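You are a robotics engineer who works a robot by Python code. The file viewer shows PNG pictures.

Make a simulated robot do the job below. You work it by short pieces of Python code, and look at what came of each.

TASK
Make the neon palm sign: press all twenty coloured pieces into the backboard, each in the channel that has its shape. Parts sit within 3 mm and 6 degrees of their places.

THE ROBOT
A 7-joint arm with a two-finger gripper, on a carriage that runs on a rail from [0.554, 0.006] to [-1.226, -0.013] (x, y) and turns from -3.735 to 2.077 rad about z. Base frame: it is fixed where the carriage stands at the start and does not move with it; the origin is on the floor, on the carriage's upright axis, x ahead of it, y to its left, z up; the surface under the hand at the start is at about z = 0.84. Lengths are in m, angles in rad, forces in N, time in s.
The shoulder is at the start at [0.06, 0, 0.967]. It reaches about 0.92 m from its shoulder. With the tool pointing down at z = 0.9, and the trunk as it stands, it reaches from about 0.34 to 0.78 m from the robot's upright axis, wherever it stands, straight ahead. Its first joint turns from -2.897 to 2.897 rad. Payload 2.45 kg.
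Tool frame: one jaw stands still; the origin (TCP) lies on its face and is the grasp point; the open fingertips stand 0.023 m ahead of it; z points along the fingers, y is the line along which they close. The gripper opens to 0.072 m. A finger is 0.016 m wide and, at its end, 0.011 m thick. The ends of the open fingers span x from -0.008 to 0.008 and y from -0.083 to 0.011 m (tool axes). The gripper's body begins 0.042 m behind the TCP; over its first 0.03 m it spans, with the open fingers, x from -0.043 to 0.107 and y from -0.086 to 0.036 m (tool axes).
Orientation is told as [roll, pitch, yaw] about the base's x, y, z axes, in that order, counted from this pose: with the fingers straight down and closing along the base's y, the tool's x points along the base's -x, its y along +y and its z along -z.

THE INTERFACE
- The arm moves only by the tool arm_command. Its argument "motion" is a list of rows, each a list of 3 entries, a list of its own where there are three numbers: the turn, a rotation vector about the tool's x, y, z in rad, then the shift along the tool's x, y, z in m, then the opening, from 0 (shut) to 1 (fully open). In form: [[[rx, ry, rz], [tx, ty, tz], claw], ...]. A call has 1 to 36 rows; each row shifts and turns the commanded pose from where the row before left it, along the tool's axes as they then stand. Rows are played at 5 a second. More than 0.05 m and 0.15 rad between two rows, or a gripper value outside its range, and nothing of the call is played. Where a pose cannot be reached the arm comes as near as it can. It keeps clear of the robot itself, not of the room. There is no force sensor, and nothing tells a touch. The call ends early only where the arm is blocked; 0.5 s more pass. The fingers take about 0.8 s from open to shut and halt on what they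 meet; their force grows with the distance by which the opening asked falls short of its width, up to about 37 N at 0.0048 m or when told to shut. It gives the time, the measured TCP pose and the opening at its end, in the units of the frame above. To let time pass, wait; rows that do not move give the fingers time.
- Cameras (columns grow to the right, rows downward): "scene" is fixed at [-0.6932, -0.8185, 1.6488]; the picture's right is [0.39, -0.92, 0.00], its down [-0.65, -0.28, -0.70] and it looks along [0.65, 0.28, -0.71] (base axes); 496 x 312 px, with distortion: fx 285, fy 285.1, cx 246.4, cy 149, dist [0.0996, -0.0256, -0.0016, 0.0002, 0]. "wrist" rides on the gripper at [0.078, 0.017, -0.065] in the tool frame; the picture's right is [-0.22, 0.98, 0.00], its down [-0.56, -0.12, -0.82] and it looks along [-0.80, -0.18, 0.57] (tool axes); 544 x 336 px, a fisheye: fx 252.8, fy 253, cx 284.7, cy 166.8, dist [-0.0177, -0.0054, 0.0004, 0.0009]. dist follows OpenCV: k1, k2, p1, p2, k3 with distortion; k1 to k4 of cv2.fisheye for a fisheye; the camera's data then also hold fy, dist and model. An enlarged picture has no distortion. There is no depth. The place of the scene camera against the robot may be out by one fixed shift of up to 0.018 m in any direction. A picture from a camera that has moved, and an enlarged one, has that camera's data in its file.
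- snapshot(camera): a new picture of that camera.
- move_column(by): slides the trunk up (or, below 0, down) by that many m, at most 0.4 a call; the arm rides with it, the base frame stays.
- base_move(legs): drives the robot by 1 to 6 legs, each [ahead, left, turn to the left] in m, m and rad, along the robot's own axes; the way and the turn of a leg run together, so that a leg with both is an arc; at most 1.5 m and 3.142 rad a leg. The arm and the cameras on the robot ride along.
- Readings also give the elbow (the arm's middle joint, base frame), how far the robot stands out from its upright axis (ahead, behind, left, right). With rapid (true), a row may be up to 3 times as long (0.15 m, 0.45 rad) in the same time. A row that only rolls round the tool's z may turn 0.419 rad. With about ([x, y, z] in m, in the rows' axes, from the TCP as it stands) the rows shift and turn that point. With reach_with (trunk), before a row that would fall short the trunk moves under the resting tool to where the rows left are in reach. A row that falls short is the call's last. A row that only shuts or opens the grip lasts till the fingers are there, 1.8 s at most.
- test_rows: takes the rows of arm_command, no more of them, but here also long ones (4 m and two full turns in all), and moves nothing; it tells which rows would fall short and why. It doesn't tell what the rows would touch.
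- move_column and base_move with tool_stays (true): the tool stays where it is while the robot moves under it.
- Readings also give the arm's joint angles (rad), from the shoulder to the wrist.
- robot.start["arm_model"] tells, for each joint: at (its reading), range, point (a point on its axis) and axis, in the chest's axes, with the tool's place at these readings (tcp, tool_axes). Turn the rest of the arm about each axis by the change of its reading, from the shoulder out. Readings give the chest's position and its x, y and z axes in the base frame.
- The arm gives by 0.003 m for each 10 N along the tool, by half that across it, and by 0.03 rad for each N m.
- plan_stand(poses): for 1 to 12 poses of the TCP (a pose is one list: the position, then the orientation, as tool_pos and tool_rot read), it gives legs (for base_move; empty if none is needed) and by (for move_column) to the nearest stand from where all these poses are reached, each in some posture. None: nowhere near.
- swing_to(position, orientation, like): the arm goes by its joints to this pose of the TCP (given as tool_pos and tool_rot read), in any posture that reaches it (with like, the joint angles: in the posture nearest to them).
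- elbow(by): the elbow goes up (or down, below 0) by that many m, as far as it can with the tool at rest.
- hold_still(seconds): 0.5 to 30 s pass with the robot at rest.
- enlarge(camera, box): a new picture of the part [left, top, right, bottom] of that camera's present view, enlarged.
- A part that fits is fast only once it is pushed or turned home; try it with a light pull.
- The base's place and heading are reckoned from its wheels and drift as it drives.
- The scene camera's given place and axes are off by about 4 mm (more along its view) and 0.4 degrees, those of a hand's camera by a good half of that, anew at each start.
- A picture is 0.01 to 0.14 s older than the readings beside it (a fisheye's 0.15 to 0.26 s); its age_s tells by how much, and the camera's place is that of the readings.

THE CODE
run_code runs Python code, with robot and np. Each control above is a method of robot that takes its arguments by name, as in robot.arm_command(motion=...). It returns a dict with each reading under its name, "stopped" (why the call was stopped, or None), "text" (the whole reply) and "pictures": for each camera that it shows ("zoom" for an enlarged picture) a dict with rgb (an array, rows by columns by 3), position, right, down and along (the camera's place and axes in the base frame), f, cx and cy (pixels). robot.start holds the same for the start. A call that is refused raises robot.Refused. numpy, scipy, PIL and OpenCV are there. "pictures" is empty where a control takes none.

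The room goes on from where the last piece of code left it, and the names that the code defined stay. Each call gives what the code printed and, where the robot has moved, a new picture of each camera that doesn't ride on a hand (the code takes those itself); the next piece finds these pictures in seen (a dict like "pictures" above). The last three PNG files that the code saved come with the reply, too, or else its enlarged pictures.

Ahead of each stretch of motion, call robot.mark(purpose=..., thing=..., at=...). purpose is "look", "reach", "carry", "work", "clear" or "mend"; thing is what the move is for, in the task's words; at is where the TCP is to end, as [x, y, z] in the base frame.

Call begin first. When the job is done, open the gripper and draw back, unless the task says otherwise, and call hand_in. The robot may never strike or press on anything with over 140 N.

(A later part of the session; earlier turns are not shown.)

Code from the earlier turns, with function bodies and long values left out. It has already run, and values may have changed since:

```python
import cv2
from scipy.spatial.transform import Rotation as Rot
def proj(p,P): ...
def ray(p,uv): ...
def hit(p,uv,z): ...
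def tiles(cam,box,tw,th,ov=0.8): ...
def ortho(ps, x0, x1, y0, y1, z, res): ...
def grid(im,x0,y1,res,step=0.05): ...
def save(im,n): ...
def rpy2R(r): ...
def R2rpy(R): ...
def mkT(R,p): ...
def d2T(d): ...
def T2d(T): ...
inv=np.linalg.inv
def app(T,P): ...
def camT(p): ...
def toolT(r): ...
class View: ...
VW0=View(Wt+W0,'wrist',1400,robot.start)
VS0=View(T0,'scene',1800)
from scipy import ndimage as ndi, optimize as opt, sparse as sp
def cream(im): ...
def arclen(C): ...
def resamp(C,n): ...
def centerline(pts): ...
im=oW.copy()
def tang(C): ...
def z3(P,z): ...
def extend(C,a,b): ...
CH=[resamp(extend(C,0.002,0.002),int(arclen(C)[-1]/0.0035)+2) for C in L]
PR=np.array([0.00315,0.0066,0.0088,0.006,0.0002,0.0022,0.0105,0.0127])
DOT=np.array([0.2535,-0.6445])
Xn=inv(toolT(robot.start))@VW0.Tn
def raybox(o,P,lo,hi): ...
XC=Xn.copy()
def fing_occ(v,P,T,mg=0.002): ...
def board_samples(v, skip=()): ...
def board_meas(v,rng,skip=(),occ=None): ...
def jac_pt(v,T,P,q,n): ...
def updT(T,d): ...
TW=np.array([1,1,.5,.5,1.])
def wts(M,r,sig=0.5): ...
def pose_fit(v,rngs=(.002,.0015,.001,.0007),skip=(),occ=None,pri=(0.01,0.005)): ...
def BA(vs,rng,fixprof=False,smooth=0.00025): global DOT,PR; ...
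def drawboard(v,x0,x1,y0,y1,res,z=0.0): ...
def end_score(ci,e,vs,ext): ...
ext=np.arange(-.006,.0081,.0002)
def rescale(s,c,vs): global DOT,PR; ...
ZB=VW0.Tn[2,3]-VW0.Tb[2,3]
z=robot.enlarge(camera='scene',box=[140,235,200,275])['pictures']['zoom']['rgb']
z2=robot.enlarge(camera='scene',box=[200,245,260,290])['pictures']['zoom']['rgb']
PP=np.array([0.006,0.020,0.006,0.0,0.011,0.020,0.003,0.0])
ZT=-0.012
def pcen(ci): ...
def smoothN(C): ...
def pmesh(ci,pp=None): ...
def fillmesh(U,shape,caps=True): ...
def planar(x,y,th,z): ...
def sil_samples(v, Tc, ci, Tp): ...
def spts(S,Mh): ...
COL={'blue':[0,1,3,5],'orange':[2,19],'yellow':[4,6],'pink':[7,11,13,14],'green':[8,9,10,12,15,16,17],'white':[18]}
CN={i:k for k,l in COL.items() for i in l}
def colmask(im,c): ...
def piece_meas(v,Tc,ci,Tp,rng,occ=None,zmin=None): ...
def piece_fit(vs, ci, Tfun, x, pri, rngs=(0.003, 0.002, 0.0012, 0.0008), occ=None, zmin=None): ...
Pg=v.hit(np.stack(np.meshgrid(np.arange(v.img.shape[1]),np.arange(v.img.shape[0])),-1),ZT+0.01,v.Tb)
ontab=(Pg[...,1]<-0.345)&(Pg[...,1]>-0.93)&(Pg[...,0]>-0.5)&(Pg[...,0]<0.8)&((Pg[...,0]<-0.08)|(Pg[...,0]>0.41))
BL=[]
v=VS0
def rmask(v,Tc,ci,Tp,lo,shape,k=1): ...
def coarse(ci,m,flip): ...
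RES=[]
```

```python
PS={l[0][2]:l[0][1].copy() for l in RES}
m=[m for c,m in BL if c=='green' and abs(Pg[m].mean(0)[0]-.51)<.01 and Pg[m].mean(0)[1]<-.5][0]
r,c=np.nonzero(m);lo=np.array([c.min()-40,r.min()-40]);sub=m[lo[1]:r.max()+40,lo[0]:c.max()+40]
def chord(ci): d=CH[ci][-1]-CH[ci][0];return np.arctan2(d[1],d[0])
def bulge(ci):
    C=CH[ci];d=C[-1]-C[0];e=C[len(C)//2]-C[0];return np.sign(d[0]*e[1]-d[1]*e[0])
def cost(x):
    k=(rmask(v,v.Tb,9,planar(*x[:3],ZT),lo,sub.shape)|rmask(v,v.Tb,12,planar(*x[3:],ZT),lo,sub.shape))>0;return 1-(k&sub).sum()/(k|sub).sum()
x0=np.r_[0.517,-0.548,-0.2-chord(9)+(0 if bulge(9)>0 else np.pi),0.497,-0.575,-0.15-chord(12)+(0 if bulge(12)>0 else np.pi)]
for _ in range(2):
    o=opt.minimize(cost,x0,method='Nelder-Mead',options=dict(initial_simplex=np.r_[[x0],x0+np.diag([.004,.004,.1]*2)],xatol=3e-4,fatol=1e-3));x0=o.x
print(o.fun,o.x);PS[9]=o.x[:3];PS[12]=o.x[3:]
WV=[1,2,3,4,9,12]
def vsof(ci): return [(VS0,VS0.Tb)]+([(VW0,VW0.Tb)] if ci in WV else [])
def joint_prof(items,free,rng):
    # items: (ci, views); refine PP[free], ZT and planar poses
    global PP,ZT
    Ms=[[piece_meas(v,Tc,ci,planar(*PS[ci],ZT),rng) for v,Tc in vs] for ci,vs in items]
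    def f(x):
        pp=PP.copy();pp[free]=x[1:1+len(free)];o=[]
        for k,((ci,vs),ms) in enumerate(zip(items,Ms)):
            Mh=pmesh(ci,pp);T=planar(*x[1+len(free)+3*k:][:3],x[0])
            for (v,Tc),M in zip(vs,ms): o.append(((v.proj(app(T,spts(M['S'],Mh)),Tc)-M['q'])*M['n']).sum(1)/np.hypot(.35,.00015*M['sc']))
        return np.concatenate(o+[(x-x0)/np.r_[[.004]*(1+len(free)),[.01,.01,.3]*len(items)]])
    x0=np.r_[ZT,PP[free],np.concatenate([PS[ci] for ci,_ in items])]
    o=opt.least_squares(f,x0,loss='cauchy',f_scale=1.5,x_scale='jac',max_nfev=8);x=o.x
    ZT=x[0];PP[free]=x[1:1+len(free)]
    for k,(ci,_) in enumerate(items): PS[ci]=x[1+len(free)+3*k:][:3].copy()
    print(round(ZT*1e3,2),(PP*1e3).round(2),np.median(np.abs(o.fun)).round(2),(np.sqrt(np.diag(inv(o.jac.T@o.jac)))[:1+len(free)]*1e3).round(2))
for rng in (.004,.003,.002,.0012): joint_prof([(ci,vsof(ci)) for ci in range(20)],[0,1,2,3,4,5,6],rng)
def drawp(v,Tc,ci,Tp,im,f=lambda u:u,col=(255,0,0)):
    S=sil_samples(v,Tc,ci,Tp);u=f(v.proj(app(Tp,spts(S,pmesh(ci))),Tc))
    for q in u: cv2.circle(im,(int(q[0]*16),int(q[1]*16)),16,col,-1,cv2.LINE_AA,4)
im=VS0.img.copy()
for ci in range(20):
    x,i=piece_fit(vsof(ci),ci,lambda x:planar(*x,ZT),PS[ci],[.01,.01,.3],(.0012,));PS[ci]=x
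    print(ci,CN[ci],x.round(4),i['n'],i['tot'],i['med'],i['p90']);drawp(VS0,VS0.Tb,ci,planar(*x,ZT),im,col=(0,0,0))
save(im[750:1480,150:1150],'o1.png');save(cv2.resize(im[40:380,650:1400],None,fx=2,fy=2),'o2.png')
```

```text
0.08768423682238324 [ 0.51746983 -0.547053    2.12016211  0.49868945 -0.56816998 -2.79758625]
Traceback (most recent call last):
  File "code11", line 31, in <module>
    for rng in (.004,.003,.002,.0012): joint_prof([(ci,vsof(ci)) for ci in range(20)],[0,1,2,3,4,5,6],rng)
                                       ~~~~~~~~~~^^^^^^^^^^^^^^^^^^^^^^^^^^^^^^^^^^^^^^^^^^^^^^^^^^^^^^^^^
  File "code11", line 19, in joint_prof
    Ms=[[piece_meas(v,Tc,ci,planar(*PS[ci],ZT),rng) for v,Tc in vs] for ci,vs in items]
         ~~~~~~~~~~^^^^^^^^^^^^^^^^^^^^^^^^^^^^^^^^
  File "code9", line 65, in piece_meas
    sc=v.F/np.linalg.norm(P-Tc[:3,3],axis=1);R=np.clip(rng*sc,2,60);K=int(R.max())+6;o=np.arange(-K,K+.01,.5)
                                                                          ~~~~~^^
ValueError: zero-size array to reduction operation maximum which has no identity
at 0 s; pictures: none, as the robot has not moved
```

```python
WV=[1,2,4,9,12]
for rng in (.004,.003,.002,.0012): joint_prof([(ci,vsof(ci)) for ci in range(20)],[0,1,2,3,4,5,6],rng)
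def drawp(v,Tc,ci,Tp,im,f=lambda u:u,col=(255,0,0)):
    S=sil_samples(v,Tc,ci,Tp);u=f(v.proj(app(Tp,spts(S,pmesh(ci))),Tc))
    for q in u: cv2.circle(im,(int(q[0]*16),int(q[1]*16)),16,col,-1,cv2.LINE_AA,4)
im=VS0.img.copy()
for ci in range(20):
    x,i=piece_fit(vsof(ci),ci,lambda x:planar(*x,ZT),PS[ci],[.01,.01,.3],(.0012,));PS[ci]=x
    print(ci,CN[ci],x.round(4),i['n'],i['tot'],i['med'],i['p90']);drawp(VS0,VS0.Tb,ci,planar(*x,ZT),im,col=(0,0,0))
save(im[750:1480,150:1150],'o1.png');save(cv2.resize(im[40:380,650:1400],None,fx=2,fy=2),'o2.png')
def drawbox(v,T,lo,hi,im,f=lambda u:u,col=(255,255,0)):
    c=np.array([[a,b,d] for a in (lo[0],hi[0]) for b in (lo[1],hi[1]) for d in (lo[2],hi[2])])
    for i in range(8):
        for j in (1,2,4):
            if not i&j:
                u=f(v.proj(c[i]+np.linspace(0,1,12)[:,None]*(c[i|j]-c[i]),T));cv2.polylines(im,[(u*16).astype(np.int32)],False,col,1,cv2.LINE_AA,4)
im=VW0.img.copy();g=0.0721
drawbox(VW0,XC,[-.008,0,-.042],[.008,.011,.023],im);drawbox(VW0,XC,[-.008,-g-.011,-.042],[.008,-g,.023],im)
save(im[1100:2050,480:1900],'o3.png')
```

```text
Traceback (most recent call last):
  File "code12", line 3, in <module>
    for rng in (.004,.003,.002,.0012): joint_prof([(ci,vsof(ci)) for ci in range(20)],[0,1,2,3,4,5,6],rng)
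                                       ~~~~~~~~~~^^^^^^^^^^^^^^^^^^^^^^^^^^^^^^^^^^^^^^^^^^^^^^^^^^^^^^^^^
  File "code11", line 19, in joint_prof
    Ms=[[piece_meas(v,Tc,ci,planar(*PS[ci],ZT),rng) for v,Tc in vs] for ci,vs in items]
         ~~~~~~~~~~^^^^^^^^^^^^^^^^^^^^^^^^^^^^^^^^
  File "code9", line 65, in piece_meas
    sc=v.F/np.linalg.norm(P-Tc[:3,3],axis=1);R=np.clip(rng*sc,2,60);K=int(R.max())+6;o=np.arange(-K,K+.01,.5)
                                                                          ~~~~~^^
ValueError: zero-size array to reduction operation maximum which has no identity
at 0 s; pictures: none, as the robot has not moved
```

```python
def fing_occ(v,P,T,mg=0.002):
    if v.kind!='wrist': return np.zeros(P.shape[:-1],bool)
    Q=app(XC@inv(T),P);o=XC[:3,3];g=v.rd['grip_width'];m=np.array([mg]*3)
    return raybox(o,Q,np.array([-.008,0,-.05])-m,np.array([.008,.012,.023])+m)|raybox(o,Q,np.array([-.008,-g-.012,-.05])-m,np.array([.008,-g,.023])+m)|raybox(o,Q,np.array([-.018,-.09,-.08]),np.array([.018,.04,-.041]))
for rng in (.004,.003,.002,.0012): joint_prof([(ci,vsof(ci)) for ci in range(20)],[0,1,2,3,4,5,6],rng)
def drawp(v,Tc,ci,Tp,im,f=lambda u:u,col=(255,0,0)):
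    S=sil_samples(v,Tc,ci,Tp);u=f(v.proj(app(Tp,spts(S,pmesh(ci))),Tc))
    for q in u: cv2.circle(im,(int(q[0]*16),int(q[1]*16)),16,col,-1,cv2.LINE_AA,4)
im=VS0.img.copy()
for ci in range(20):
    x,i=piece_fit(vsof(ci),ci,lambda x:planar(*x,ZT),PS[ci],[.01,.01,.3],(.0012,));PS[ci]=x
    print(ci,CN[ci],x.round(4),i['n'],i['tot'],i['med'],i['p90']);drawp(VS0,VS0.Tb,ci,planar(*x,ZT),im,col=(0,0,0))
save(im[750:1480,150:1150],'o1.png');save(cv2.resize(im[20:380,650:1400],None,fx=2,fy=2),'o2.png')
def drawbox(v,T,lo,hi,im,f=lambda u:u,col=(255,255,0)):
    c=np.array([[a,b,d] for a in (lo[0],hi[0]) for b in (lo[1],hi[1]) for d in (lo[2],hi[2])])
    for i in range(8):
        for j in (1,2,4):
            if not i&j:
                u=f(v.proj(c[i]+np.linspace(0,1,12)[:,None]*(c[i|j]-c[i]),T));cv2.polylines(im,[(u*16).astype(np.int32)],False,col,1,cv2.LINE_AA,4)
im=VW0.img.copy();g=0.0721
drawbox(VW0,XC,[-.008,0,-.042],[.008,.011,.023],im);drawbox(VW0,XC,[-.008,-g-.011,-.042],[.008,-g,.023],im)
save(im[1100:2050,480:1900],'o3.png')
```

```text
-13.45 [ 5.850e+00  1.948e+01  5.970e+00 -1.000e-02  1.174e+01  6.123e+01
 -5.100e+01  0.000e+00] 0.44 [5.00000000e-02 2.00000000e-02 5.00000000e-02 1.60000000e-01
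 3.00000000e-02 2.68000000e+00 3.41808626e+07 3.41808626e+07]
-13.82 [ 5.800e+00  1.964e+01  5.780e+00 -4.000e-02  1.174e+01  6.123e+01
 -5.100e+01  0.000e+00] 0.37 [0.04 0.02 0.04 0.15 0.02 4.   4.   4.  ]
-13.86 [ 5.800e+00  1.967e+01  5.780e+00 -4.000e-02  1.174e+01  6.123e+01
 -5.100e+01  0.000e+00] 0.36 [0.04 0.02 0.04 0.15 0.02 4.   4.   4.  ]
-13.87 [ 5.800e+00  1.969e+01  5.790e+00 -3.000e-02  1.174e+01  6.123e+01
 -5.100e+01  0.000e+00] 0.36 [0.04 0.02 0.04 0.15 0.02 4.   4.   4.  ]
0 blue [-0.2965 -0.418  -0.0336] 72 72 0.083 0.306
1 blue [ 0.7281 -0.6457  0.9903] 109 110 0.15 0.292
2 orange [ 0.5697 -0.6647 -3.1179] 269 269 0.083 0.345
3 blue [ 0.5173 -0.8583  5.6067] 91 91 0.132 0.287
4 yellow [ 0.6308 -0.5735  0.6483] 175 175 0.145 0.457
5 blue [-0.1721 -0.4645  6.2228] 110 111 0.086 0.395
6 yellow [ 0.619  -0.4215 -0.9176] 79 79 0.319 0.467
7 pink [ 0.4826 -0.4648 -3.1652] 82 82 0.12 0.439
8 green [-0.3343 -0.4897 -1.6639] 76 76 0.117 0.485
9 green [ 0.5221 -0.5456  2.09  ] 99 123 0.084 0.314
10 green [-0.1583 -0.5365 -0.493 ] 102 103 0.059 0.224
11 pink [-0.4566 -0.4865 -0.2369] 41 41 0.094 0.381
12 green [ 0.5003 -0.5684 -2.8019] 161 184 0.084 0.358
13 pink [-0.3103 -0.6362 -0.0219] 48 48 0.144 0.247
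14 pink [-0.1547 -0.4092 -0.8255] 63 63 0.1 0.273
15 green [-0.17   -0.5884 -3.3315] 84 84 0.099 0.34
16 green [-0.1626 -0.7138 -0.8349] 90 90 0.066 0.194
17 green [ 0.4932 -0.3917  4.1476] 54 54 0.052 0.175
18 white [-0.4266 -0.6657  1.1981] 78 78 0.084 0.245
numpy/_core/fromnumeric.py:3860: RuntimeWarning: Mean of empty slice.
  return _methods._mean(a, axis=axis, dtype=dtype,
numpy/_core/_methods.py:144: RuntimeWarning: invalid value encountered in scalar divide
  ret = ret.dtype.type(ret / rcount)
Traceback (most recent call last):
  File "code13", line 12, in <module>
    x,i=piece_fit(vsof(ci),ci,lambda x:planar(*x,ZT),PS[ci],[.01,.01,.3],(.0012,));PS[ci]=x
        ~~~~~~~~~^^^^^^^^^^^^^^^^^^^^^^^^^^^^^^^^^^^^^^^^^^^^^^^^^^^^^^^^^^^^^^^^^
  File "code9", line 90, in piece_fit
    return x,dict(n=len(r),tot=sum(M['tot'] for M in Ms),med=np.median(e).round(3),p90=np.percentile(e,90).round(3),sd=np.sqrt(np.diag(inv(A.T@A))),Ms=Ms)
                                                                                       ~~~~~~~~~~~~~^^^^^^
IndexError: index -1 is out of bounds for axis 0 with size 0
at 0 s; pictures: none, as the robot has not moved
```

```python
PP[4:7]=[0.0107,0.0197,0.003];PS[19]=np.array([-0.2935,-0.836,0.])
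for rng in (.003,.002,.0012):
    M=piece_meas(VS0,VS0.Tb,19,planar(*PS[19],ZT),rng)
    def f(x):
        pp=PP.copy();pp[4:7]=x[2:];return np.r_[((VS0.proj(app(planar(x[0],x[1],0,ZT),spts(M['S'],pmesh(19,pp))),VS0.Tb)-M['q'])*M['n']).sum(1)/.4,(x[2:]-[.0107,.0197,.003])/[.002,.003,.002]]
    o=opt.least_squares(f,np.r_[PS[19][:2],PP[4:7]],loss='soft_l1',x_scale=.001);PS[19][:2]=o.x[:2];PP[4:7]=o.x[2:];print(o.x.round(4),np.median(np.abs(o.fun)))
drawp(VS0,VS0.Tb,19,planar(*PS[19],ZT),im,col=(0,0,0))
save(im[750:1480,150:1150],'o1.png');save(cv2.resize(im[20:380,650:1400],None,fx=2,fy=2),'o2.png')
def drawbox(v,T,lo,hi,im,f=lambda u:u,col=(255,255,0)):
    c=np.array([[a,b,d] for a in (lo[0],hi[0]) for b in (lo[1],hi[1]) for d in (lo[2],hi[2])])
    for i in range(8):
        for j in (1,2,4):
            if not i&j:
                u=f(v.proj(c[i]+np.linspace(0,1,12)[:,None]*(c[i|j]-c[i]),T));cv2.polylines(im,[(u*16).astype(np.int32)],False,col,1,cv2.LINE_AA,4)
im=VW0.img.copy();g=0.0721
drawbox(VW0,XC,[-.008,0,-.042],[.008,.011,.023],im);drawbox(VW0,XC,[-.008,-g-.011,-.042],[.008,-g,.023],im)
save(im[1100:2050,480:1900],'o3.png')
```

```text
[-0.2934 -0.8356  0.0109  0.0187  0.0042] 0.19033491599803304
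[-0.2934 -0.8356  0.0109  0.0185  0.004 ] 0.12529822775369734
[-0.2934 -0.8356  0.0109  0.0185  0.004 ] 0.12207199611674802
at 0 s; pictures: o1.png, o2.png, o3.png
```

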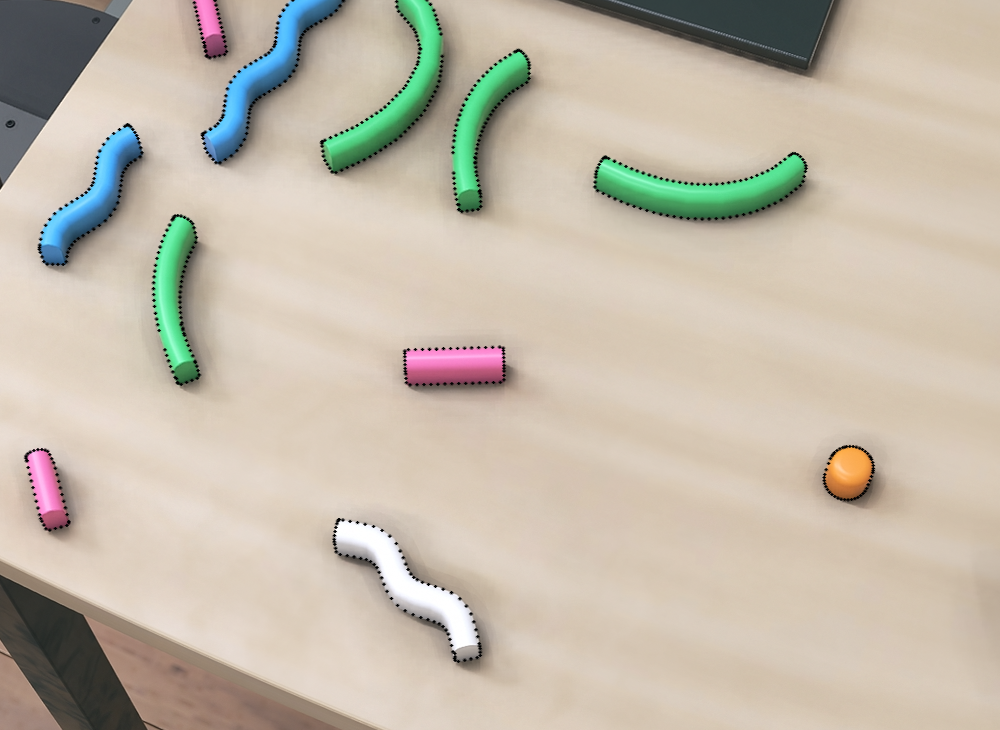

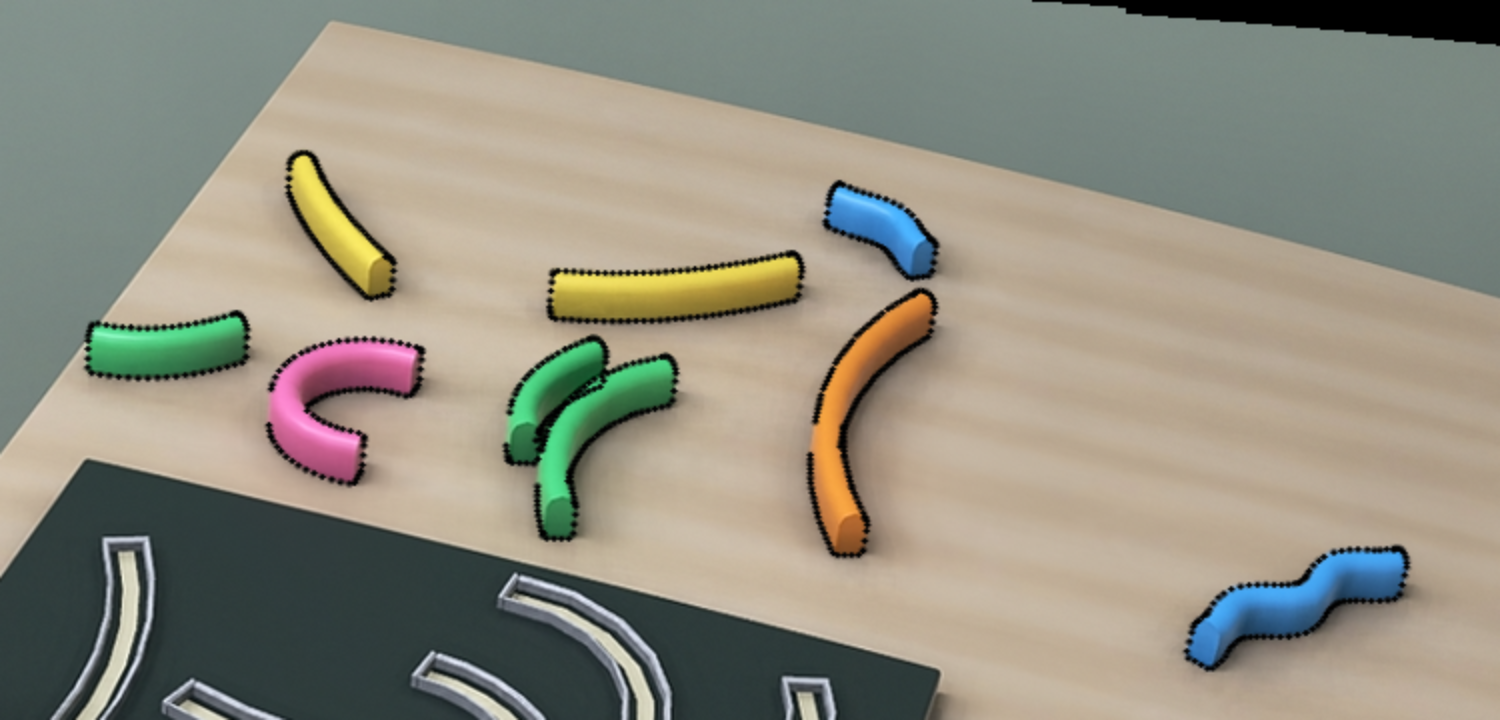

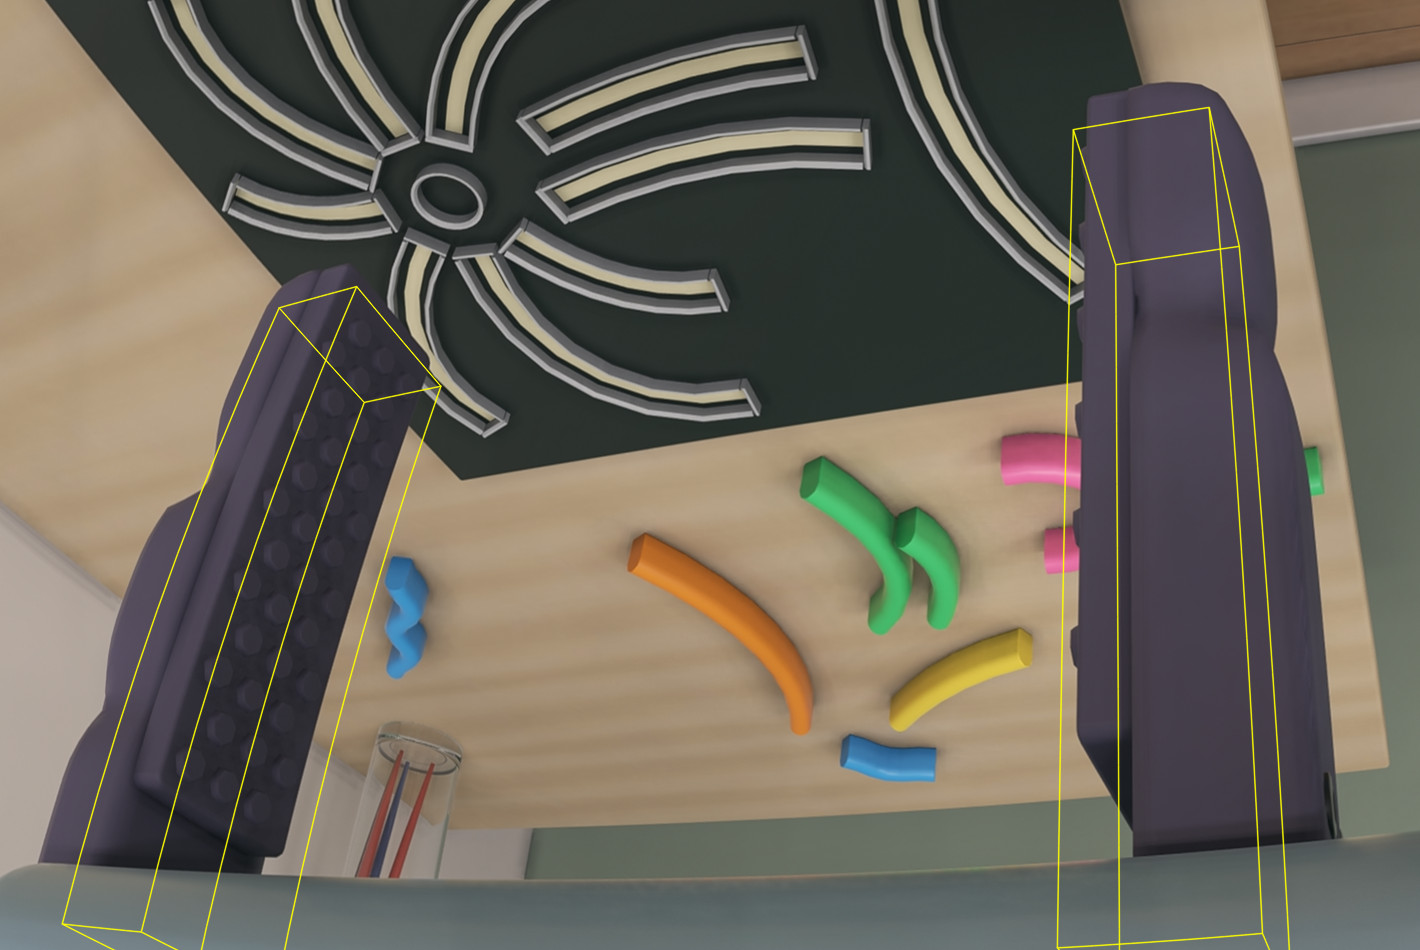

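```python
v=VW0;g=0.0721
def crop(v,c,w,k):
    c=np.array(c,int);return cv2.resize(v.img[c[1]-w:c[1]+w,c[0]-w:c[0]+w],None,fx=k,fy=k,interpolation=cv2.INTER_CUBIC)
def gam(im,p=0.6): return (255*(im/255.)**p).astype(np.uint8)
a=crop(v,(1600,1270),110,3);b=crop(v,(840,1440),110,3)
save(gam(np.concatenate([a,b],1)),'o1.png')
a=crop(v,(1600,1800),110,3);b=crop(v,(710,1880),110,3)
save(gam(np.concatenate([a,b],1)),'o2.png')
im=np.full((750,1400,3),255,np.uint8)
px=lambda P:(np.stack([(P[...,0]+.55)/.001,(-.25-P[...,1])/.001],-1)*16).astype(np.int32)
def outline(ci):
    if ci==19: a=np.linspace(0,2*np.pi,40);return z3(np.c_[np.cos(a),np.sin(a)]*PP[4],0)
    M=pmesh(ci);return np.r_[M[:,3],M[::-1,-4]]*[1,1,0]
def seat(ci): return planar(*pcen(ci),0,0)
for ci in range(20):
    for T,c in((planar(*PS[ci],0),(200,0,0)),(seat(ci),(0,0,200))):
        o=app(T,outline(ci));cv2.polylines(im,[px(o)],True,c,1,cv2.LINE_AA,4);cv2.putText(im,str(ci),tuple(px(o[0])//16),0,.5,c,1,cv2.LINE_AA)
save(grid(im,-.55,-.25,.001),'o3.png')
```

```text
at 0 s; pictures: o1.png, o2.png, o3.png
```

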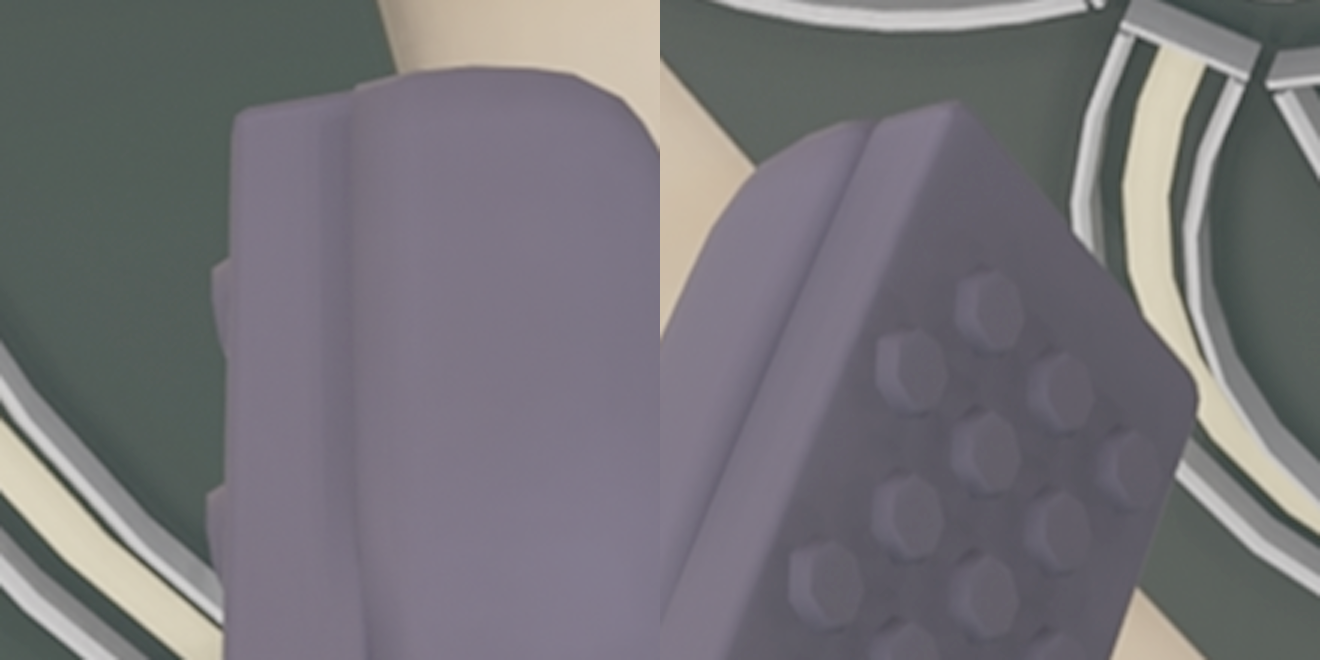

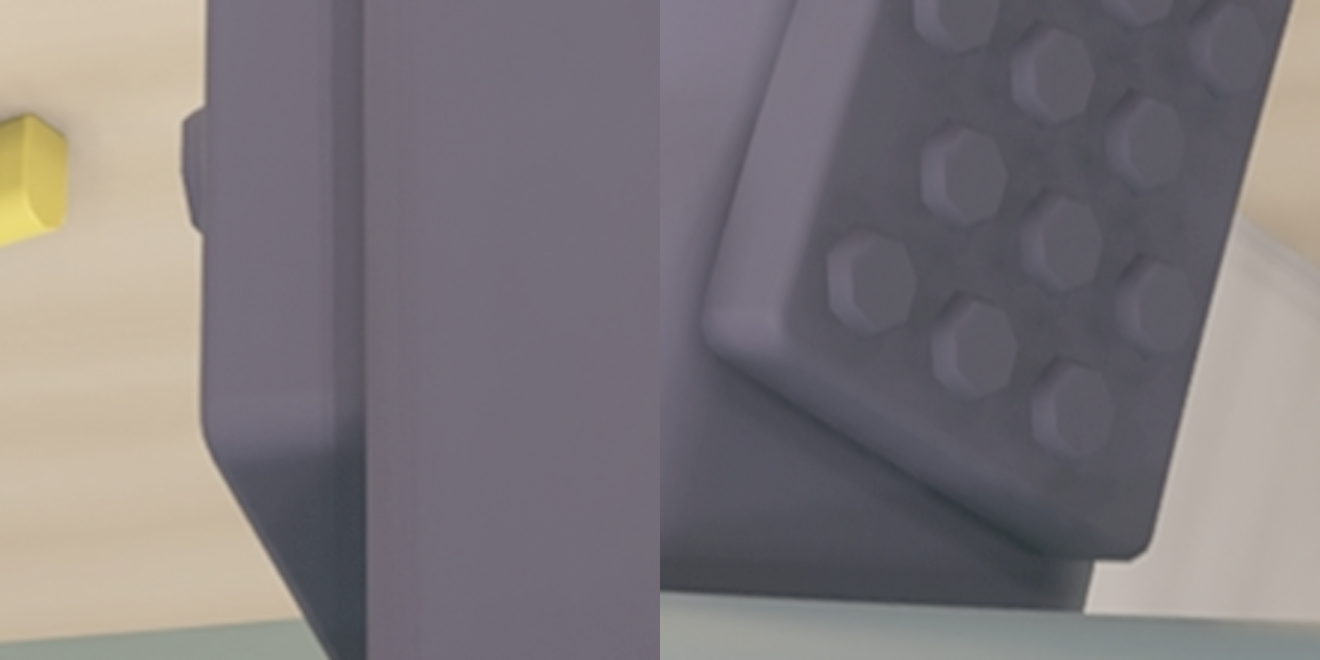

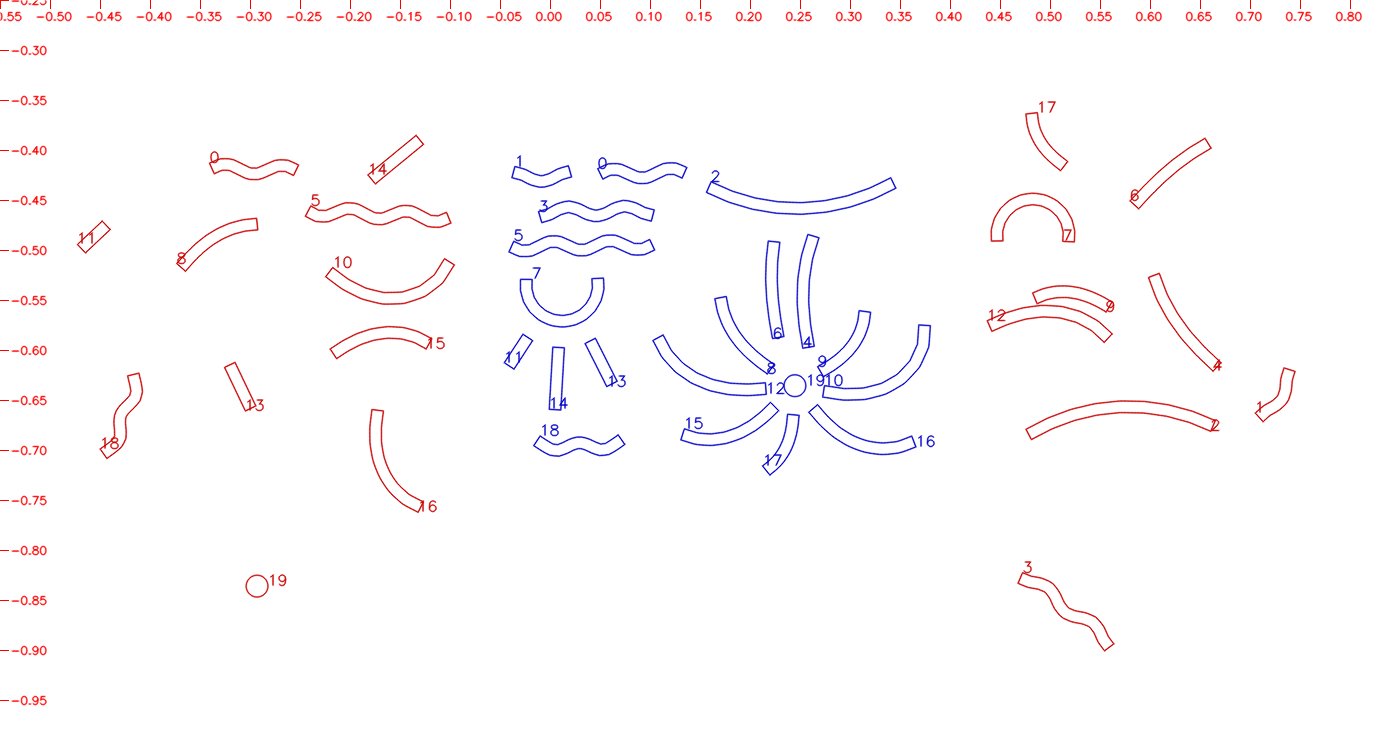

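```python
FU=np.array([[1567.7,1196.7],[829.3,1362.7],[911,1460.7],[1556.7,1833.3],[638.3,1887.3],[762.7,1958.3]])
def fpts(w,b,zt,g=0.0721): return np.array([[w,b,.023],[w,-g-b,.023],[-w,-g-b,.023],[w,b,zt],[w,-g-b,zt],[-w,-g-b,zt]])
def fres(X,e): return np.r_[((VW0.proj(fpts(*e),X)-FU)/2.5).ravel(),(e-[.0078,.0007,-.023])/[.0004,.0004,.003]]
o=opt.least_squares(lambda x:np.r_[fres(updT(Xn,x[:6]),x[6:]),x[:6]/np.r_[[.004]*3,[.003]*3]],np.r_[np.zeros(6),.0078,.0007,-.023],x_scale=.001)
print(o.x.round(4),o.fun.round(1),np.sqrt(np.diag(inv(o.jac.T@o.jac))).round(4));XC=updT(Xn,o.x[:6]);print(XC.round(4));FE=o.x[6:]
# ---------- motion helpers
def wrap(a): return (a+np.pi)%(2*np.pi)-np.pi
def Tyaw(p,yaw,tilt=0): return mkT(rpy2R([0,0,yaw])@Rot.from_rotvec([0,tilt,0]).as_matrix(),p)
def yawof(T): return np.arctan2(-T[0,1],T[1,1])
S_=dict(cmd=Tyaw([0.0774,-0.3663,1.1243],0.0),claw=1.0,rd=robot.start,yaw=0.0)
def rows_for(Ts,cl):
    rows=[];A=S_['cmd']
    for T,c in zip(Ts,cl):
        d=T2d(inv(A)@T);rows.append([d[:3].tolist(),d[3:].tolist(),float(c)]);A=T
    return rows
def play(Ts,cl,test=False):
    rows=rows_for(Ts,cl)
    if test: return robot.test_rows(motion=rows)['text']
    r=robot.arm_command(motion=rows);S_['yaw']+=sum(wrap(yawof(b)-yawof(a)) for a,b in zip([S_['cmd']]+list(Ts[:-1]),Ts))
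    S_.update(cmd=Ts[-1].copy(),claw=cl[-1],rd=r);e=toolT(r)
    print('t',r['t'],'rows',len(rows),'stopped',r['stopped'],'err mm',((e[:3,3]-Ts[-1][:3,3])*1e3).round(1),'mrad',(Rot.from_matrix(e[:3,:3]@Ts[-1][:3,:3].T).as_rotvec()*1e3).round(1),'grip',r['grip_width'],'q',r['joint angles'])
    return r
def smooth(t): t=np.clip(t,0,1);return t*t*(3-2*t)
def path(wps,Tg,dyaw=None,claw=None,rad=0.04,vmax=0.046,wmax=0.14,rot=(0.0,0.0),cw=(0,1),v0=0.014,v1=0.012,acc=0.014):
    # rounded path through way points; the turn is spread between rot[0] m after the start and rot[1] m before the end
    A=S_['cmd'];W=np.array([A[:3,3]]+[np.array(w,float) for w in wps]+[Tg[:3,3]]);P=[W[0]]
    for i in range(1,len(W)-1):
        a,b=W[i-1]-W[i],W[i+1]-W[i];la,lb=np.linalg.norm(a),np.linalg.norm(b)
        p0=W[i]+a/la*min(rad,la*(.7 if i==1 else .5));p1=W[i]+b/lb*min(rad,lb*(.7 if i==len(W)-2 else .5))
        P+=[(1-t)**2*p0+2*t*(1-t)*W[i]+t*t*p1 for t in np.linspace(0,1,12)]
    P=resamp(np.array(P+[W[-1]+1e-9]),400);s=arclen(P);Ltot=s[-1]
    ya,yb=yawof(A),yawof(Tg);dy=wrap(yb-ya) if dyaw is None else dyaw+wrap(yb-ya-dyaw)
    ra=Rot.from_matrix(rpy2R([0,0,ya]).T@A[:3,:3]).as_rotvec();rb=Rot.from_matrix(rpy2R([0,0,yb]).T@Tg[:3,:3]).as_rotvec()
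    f=np.clip((s-rot[0])/max(Ltot-rot[0]-rot[1],1e-9),0,1);f=0.65*f+0.35*smooth(f);ang=np.hypot(dy,np.linalg.norm(rb-ra))
    sm=(s[1:]+s[:-1])/2;vl=np.minimum(vmax,np.minimum(np.sqrt(v0**2+2*acc*sm),np.sqrt(v1**2+2*acc*(Ltot-sm))))
    tt=np.r_[0,np.cumsum(np.maximum(np.diff(s)/vl,np.diff(f)*ang/wmax))];n=max(1,int(np.ceil(tt[-1])));tk=np.linspace(0,tt[-1],n+1)[1:]
    Ts=[];cl=[];c0=S_['claw'];c1=c0 if claw is None else claw
    for t in tk:
        ff=np.interp(t,tt,f);Ts.append(mkT(rpy2R([0,0,ya+dy*ff])@Rot.from_rotvec(ra+(rb-ra)*ff).as_matrix(),[np.interp(t,tt,P[:,i]) for i in range(3)]))
        cl.append(c1 if t/tt[-1]>=cw[0] else c0)
    Ts[-1]=Tg.copy();return Ts,cl
def grasp_local(ci,frac=0.5,side=1,hz=0.008,tilt=0.0,ang=None):
    # tool pose in the piece's frame with the fixed jaw touching the piece
    if ci==19: c=np.zeros(2);yaw=ang
    else:
        C=resamp(CH[ci]-pcen(ci),401);L=arclen(C)[-1];k=int(round(frac*400));dk=int(0.007/L*400);c=C[k];d=(C[k+dk]-C[k-dk])*side;yaw=np.arctan2(d[1],d[0]) if ang is None else ang
    ex=np.array([np.cos(yaw),np.sin(yaw)]);ey=np.array([-ex[1],ex[0]])
    O=outline(ci)[:,:2];O=resamp(np.r_[O,O[:1]],2000)-c;m=(np.abs(O@ex)<.008)&(np.abs(O@ey)<.015);hi,lo=(O[m]@ey).max(),(O[m]@ey).min()
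    T=Tyaw(np.r_[c+ey*hi,hz],yaw,tilt);T[:3,3]-=0.023*T[:3,2]
    return T,hi-lo
WB=mkT(np.eye(3),[0,0,ZB])
G,wd=grasp_local(14,side=1);Tg=WB@planar(*PS[14],ZT)@G;print(yawof(G),yawof(Tg),Tg[:3,3],wd)
```

```text
[-0.0002 -0.0002  0.0013 -0.0028 -0.001  -0.0008  0.0077  0.0006 -0.0314] [-0.7 -0.2 -0.1  0.2 -0.1  0.2  0.5  0.6  0.3 -1.4 -0.1  0.4 -0.3 -0.3
 -2.8 -0.1 -0.   0.3 -0.9 -0.3 -0.3] [0.0022 0.0031 0.0031 0.0008 0.0006 0.001  0.0001 0.0004 0.0006]
[[-0.216  -0.5602 -0.7997  0.0759]
 [ 0.9764 -0.1255 -0.1758  0.0174]
 [-0.0019 -0.8188  0.5741 -0.0641]
 [ 0.      0.      0.      1.    ]]
1.5135750036602282 0.6880855168664637 [-0.15842062 -0.40469561  0.86855236] 0.011594551757716742
at 0 s; pictures: none, as the robot has not moved
```

```python
def wview(boxes=None,F=1100):
    if boxes is None: boxes=[[x,y,x+130,y+130] for y in (0,105) for x in (60,165,270,375)]
    tl=[robot.enlarge(camera='wrist',box=b)['pictures']['zoom'] for b in boxes]
    v=View(tl,'wrist',F,S_['rd']);v.Tt=v.Tn@inv(Xn);return v
G,wd=grasp_local(14,side=-1);Tg=WB@planar(*PS[14],ZT)@G
Th=Tg@mkT(np.eye(3),[0.025,0.003,-0.045])
Tm=Tyaw([-0.035,-0.378,1.02],-1.25)
Ts,cl=path([],Tm,claw=0.7,v1=0.03)
print(play(Ts,cl,True))
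robot.mark(purpose='reach',thing='long pink ray piece',at=Tg[:3,3].tolist())
r=play(Ts,cl)
V1=wview();print((inv(toolT(r))@V1.Tn).round(4))
V1.Tb=inv(WB)@toolT(r)@XC;T0_=V1.Tb.copy()
print(pose_fit(V1,(.004,.003,.002,.001,.0007)));print(T2d(V1.Tb@inv(T0_)),V1.Tb[:3,3]-T0_[:3,3])
save(drawboard(V1,-.25,.25,-.75,-.35,.0004),'o1.png')
```

```text
every row is in reach
t 2.5 rows 10 stopped None err mm [ 0.2 -0.2 -1.5] mrad [ 0.9 -2.8 -3. ] grip 0.0502 q [1.473, 0.178, -0.389, 2.035, -0.215, 1.107, -0.955]
[[-0.2195 -0.5575 -0.8006  0.0791]
 [ 0.9756 -0.1264 -0.1795  0.0165]
 [-0.0012 -0.8205  0.5717 -0.0648]
 [ 0.      0.      0.      1.    ]]
(1568, 1596, np.float64(0.11), np.float64(0.054))
[-0.00074153  0.00309425  0.01053263 -0.00605465  0.00258365 -0.00023183] [-0.0021699   0.00233126  0.00011581]
at 2 s; pictures: scene, o1.png
```

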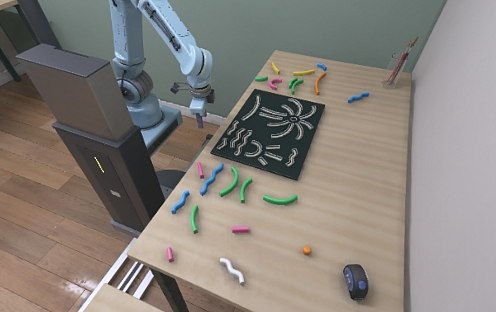

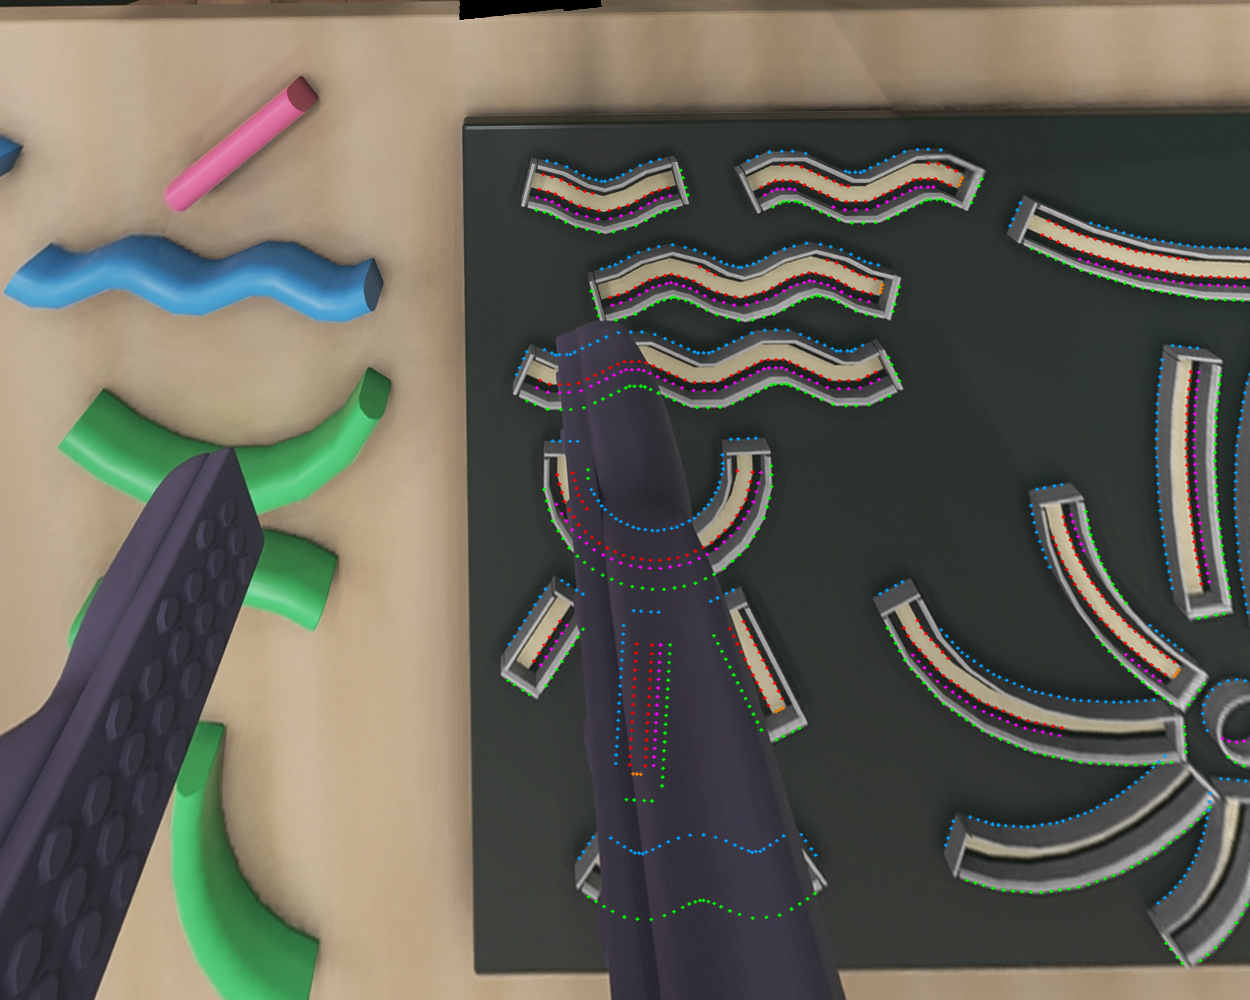

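```python
V1.cmd=S_['cmd'].copy();VW0.cmd=Tyaw([0.0774,-0.3663,1.1243],0.0)
Ts,cl=path([],Th,claw=0.36,v0=0.025)
r=play(Ts,cl)
V2=wview();V2.cmd=S_['cmd'].copy();print((inv(toolT(r))@V2.Tn).round(4))
V2.Tb=inv(WB)@toolT(r)@XC
im=V2.img.copy()
for ci in (14,5,10,0,8,15): drawp(V2,V2.Tb,ci,planar(*PS[ci],ZT),im)
save(im[:1300,:],'o1.png');print(im.shape)
```

```text
t 4.8 rows 9 stopped None err mm [0.  1.5 0.3] mrad [-0.1 -1.4 -0.5] grip 0.0259 q [1.567, 0.492, -0.585, 2.012, 0.164, 0.873, -0.166]
[[-2.171e-01 -5.592e-01 -8.001e-01  7.700e-02]
 [ 9.761e-01 -1.239e-01 -1.783e-01  1.550e-02]
 [ 5.000e-04 -8.197e-01  5.728e-01 -6.430e-02]
 [ 0.000e+00  0.000e+00  0.000e+00  1.000e+00]]
(1726, 2492, 3)
at 5 s; pictures: scene
```

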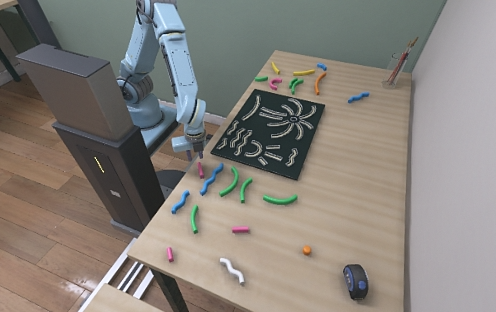

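```python
PLACED={}
def ptable(ci): return planar(*PS[ci],ZT)
def cam_fit(v,pieces,rngs=(.003,.002,.0012,.0008),board=True,skip=(),occ=None,pri=(0.01,0.005)):
    T0=v.Tb.copy();pw=np.r_[[1/pri[0]]*3,[1/pri[1]]*3]
    for rng in rngs:
        L=[]
        if board:
            try: M=board_meas(v,rng,skip,occ);L.append((M['S'][:,:3],M['q'],M['n'],M['sc'],TW[M['S'][:,10].astype(int)],.00008))
            except ValueError: pass
        for ci in pieces:
            try: M=piece_meas(v,v.Tb,ci,ptable(ci),rng,occ)
            except ValueError: continue
            L.append((app(ptable(ci),spts(M['S'],pmesh(ci))),M['q'],M['n'],M['sc'],np.ones(len(M['q'])),.0003))
        P,q,n,sc,tw=[np.concatenate([l[i] for l in L]) for i in range(5)];sm=np.concatenate([np.full(len(l[0]),l[5]) for l in L])
        for it in range(5):
            r,g,J=jac_pt(v,v.Tb,P,q,n);s=np.hypot(max(.5,np.median(np.abs(r))),sm*sc);w=tw/s/np.sqrt(1+(r/(2*s))**2)
            d0=np.r_[Rot.from_matrix(v.Tb[:3,:3]@T0[:3,:3].T).as_rotvec(),v.Tb[:3,3]-T0[:3,3]]
            A=np.r_[J*w[:,None],np.diag(pw)];v.Tb=updT(v.Tb,np.linalg.lstsq(A,-np.r_[r*w,d0*pw],rcond=None)[0])
    v.cov=inv(A.T@A)
    return [len(l[0]) for l in L],(1e3*np.median(np.abs(r)/sc)).round(3),(np.sqrt(np.diag(v.cov))*1e3).round(2)
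def show(v,im,name,w=1100):
    c=-v.o;k=v.F/1100;sub=im[max(0,int(c[1]-900*k)):int(c[1]+300*k),max(0,int(c[0]-850*k)):int(c[0]+750*k)];f=w/sub.shape[1]
    save(cv2.resize(sub,None,fx=f,fy=f,interpolation=cv2.INTER_AREA),name)
for rng in (.001,.001,.0007,.0007): print(BA([VW0,VS0,V1],rng),(PR*1e3).round(2))
for ci in (14,5,0,10,8,15,16):
    x,i=piece_fit([(VS0,VS0.Tb),(V1,V1.Tb)],ci,lambda x:planar(*x,ZT),PS[ci],[.01,.01,.3],(.0015,.001));print(ci,((x-PS[ci])*1e3).round(2),i['n'],i['med'],i['p90']);PS[ci]=x
print(cam_fit(V2,(14,5,10,0,8,15),(.006,.004,.003,.002,.0012,.0008)))
im=V2.img.copy()
for ci in (14,5,10,0,8,15): drawp(V2,V2.Tb,ci,ptable(ci),im)
show(V2,im,'o1.png',1400)
AM=robot.start['arm_model']
def FK(q,chest=None):
    T=np.eye(4)
    for a,p,q0,qq in zip(AM['axis'],AM['point'],AM['at'],q):
        a=np.array(a)/np.linalg.norm(a);R=Rot.from_rotvec(a*(qq-q0)).as_matrix();T=T@mkT(R,np.array(p)-R@p)
    return mkT(np.eye(3),[0,0,.9671] if chest is None else chest)@T@mkT(np.array(AM['tool_axes']).T,AM['tcp'])
def dT(A,B): return np.r_[Rot.from_matrix(A[:3,:3]@B[:3,:3].T).as_rotvec(),A[:3,3]-B[:3,3]]
np.set_printoptions(suppress=True,linewidth=170)
for v in (VW0,V1,V2):
    print('rd',(dT(toolT(v.rd),v.cmd)*1e3).round(1),'cam',(dT(v.Tn@inv(Xn),v.cmd)*1e3).round(1),'fk',(dT(FK(v.rd['joint angles']),v.cmd)*1e3).round(1),'vis',(dT(WB@v.Tb@inv(XC),v.cmd)*1e3).round(1),v.rd['chest position'],v.rd['robot x, y, heading'])
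```

```text
([(2078, np.float64(0.07)), (2059, np.float64(0.07)), (1565, np.float64(0.11))], np.float64(0.28)) [ 3.1   6.51  8.62  5.1   0.22  2.64 11.44 13.56]
([(2076, np.float64(0.08)), (2060, np.float64(0.08)), (1567, np.float64(0.09))], np.float64(0.04)) [ 3.1   6.51  8.62  5.11  0.22  2.64 11.44 13.56]
([(2085, np.float64(0.08)), (2059, np.float64(0.08)), (1569, np.float64(0.09))], np.float64(0.02)) [ 3.1   6.51  8.62  5.11  0.22  2.64 11.44 13.56]
([(2085, np.float64(0.08)), (2059, np.float64(0.08)), (1569, np.float64(0.09))], np.float64(0.02)) [ 3.1   6.51  8.62  5.11  0.22  2.64 11.44 13.56]
14 [-0.21  0.   -2.39] 121 0.138 0.367
5 [-0.16 -0.04 -0.22] 211 0.135 0.352
0 [-0.32  0.06 -0.79] 144 0.147 0.423
10 [-0.16  0.11 -0.74] 182 0.079 0.229
8 [-0.03  0.16 -3.73] 144 0.154 0.432
15 [-0.1   0.05  1.43] 107 0.1 0.294
16 [0.17 0.08 0.63] 154 0.1 0.38
([236, 29, 62, 93, 20, 18, 70], np.float64(0.077), array([0.28, 0.29, 0.25, 0.08, 0.03, 0.07]))
rd [-1.   0.  -1.   0.1 -0.2  0. ] cam [-1.   0.  -1.   0.1 -0.2  0. ] fk [ 0.6  0.6  1.8  0.5 -0.1 -0.4] vis [-4.3 -1.3  1.1 -3.2  1.7 -0.7] [-0.0005, -0.0014, 0.9673] [-0.0026, 0.0022, -0.002]
rd [ 0.9 -2.8 -3.   0.2 -0.2 -1.5] cam [-2.2 -2.6 -7.9 -2.1 -0.7  0.2] fk [ 1.2 -1.9 -1.1  0.8  0.6 -0.6] vis [ 0.1  0.2  7.6 -1.4  2.2 -1.4] [-0.0005, -0.0014, 0.9673] [-0.0026, 0.0022, -0.002]
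rd [-0.1 -1.4 -0.5  0.   1.5  0.3] cam [ 1.   1.2 -2.9 -3.4  2.9  1.5] fk [ 0.4 -0.6 -0.2 -0.5  1.2  1.3] vis [ 3.   1.8  6.4 -2.6  1.4 -0.9] [-0.0005, -0.0013, 0.967] [-0.0026, 0.0022, -0.002]
at 5 s; pictures: o1.png
```

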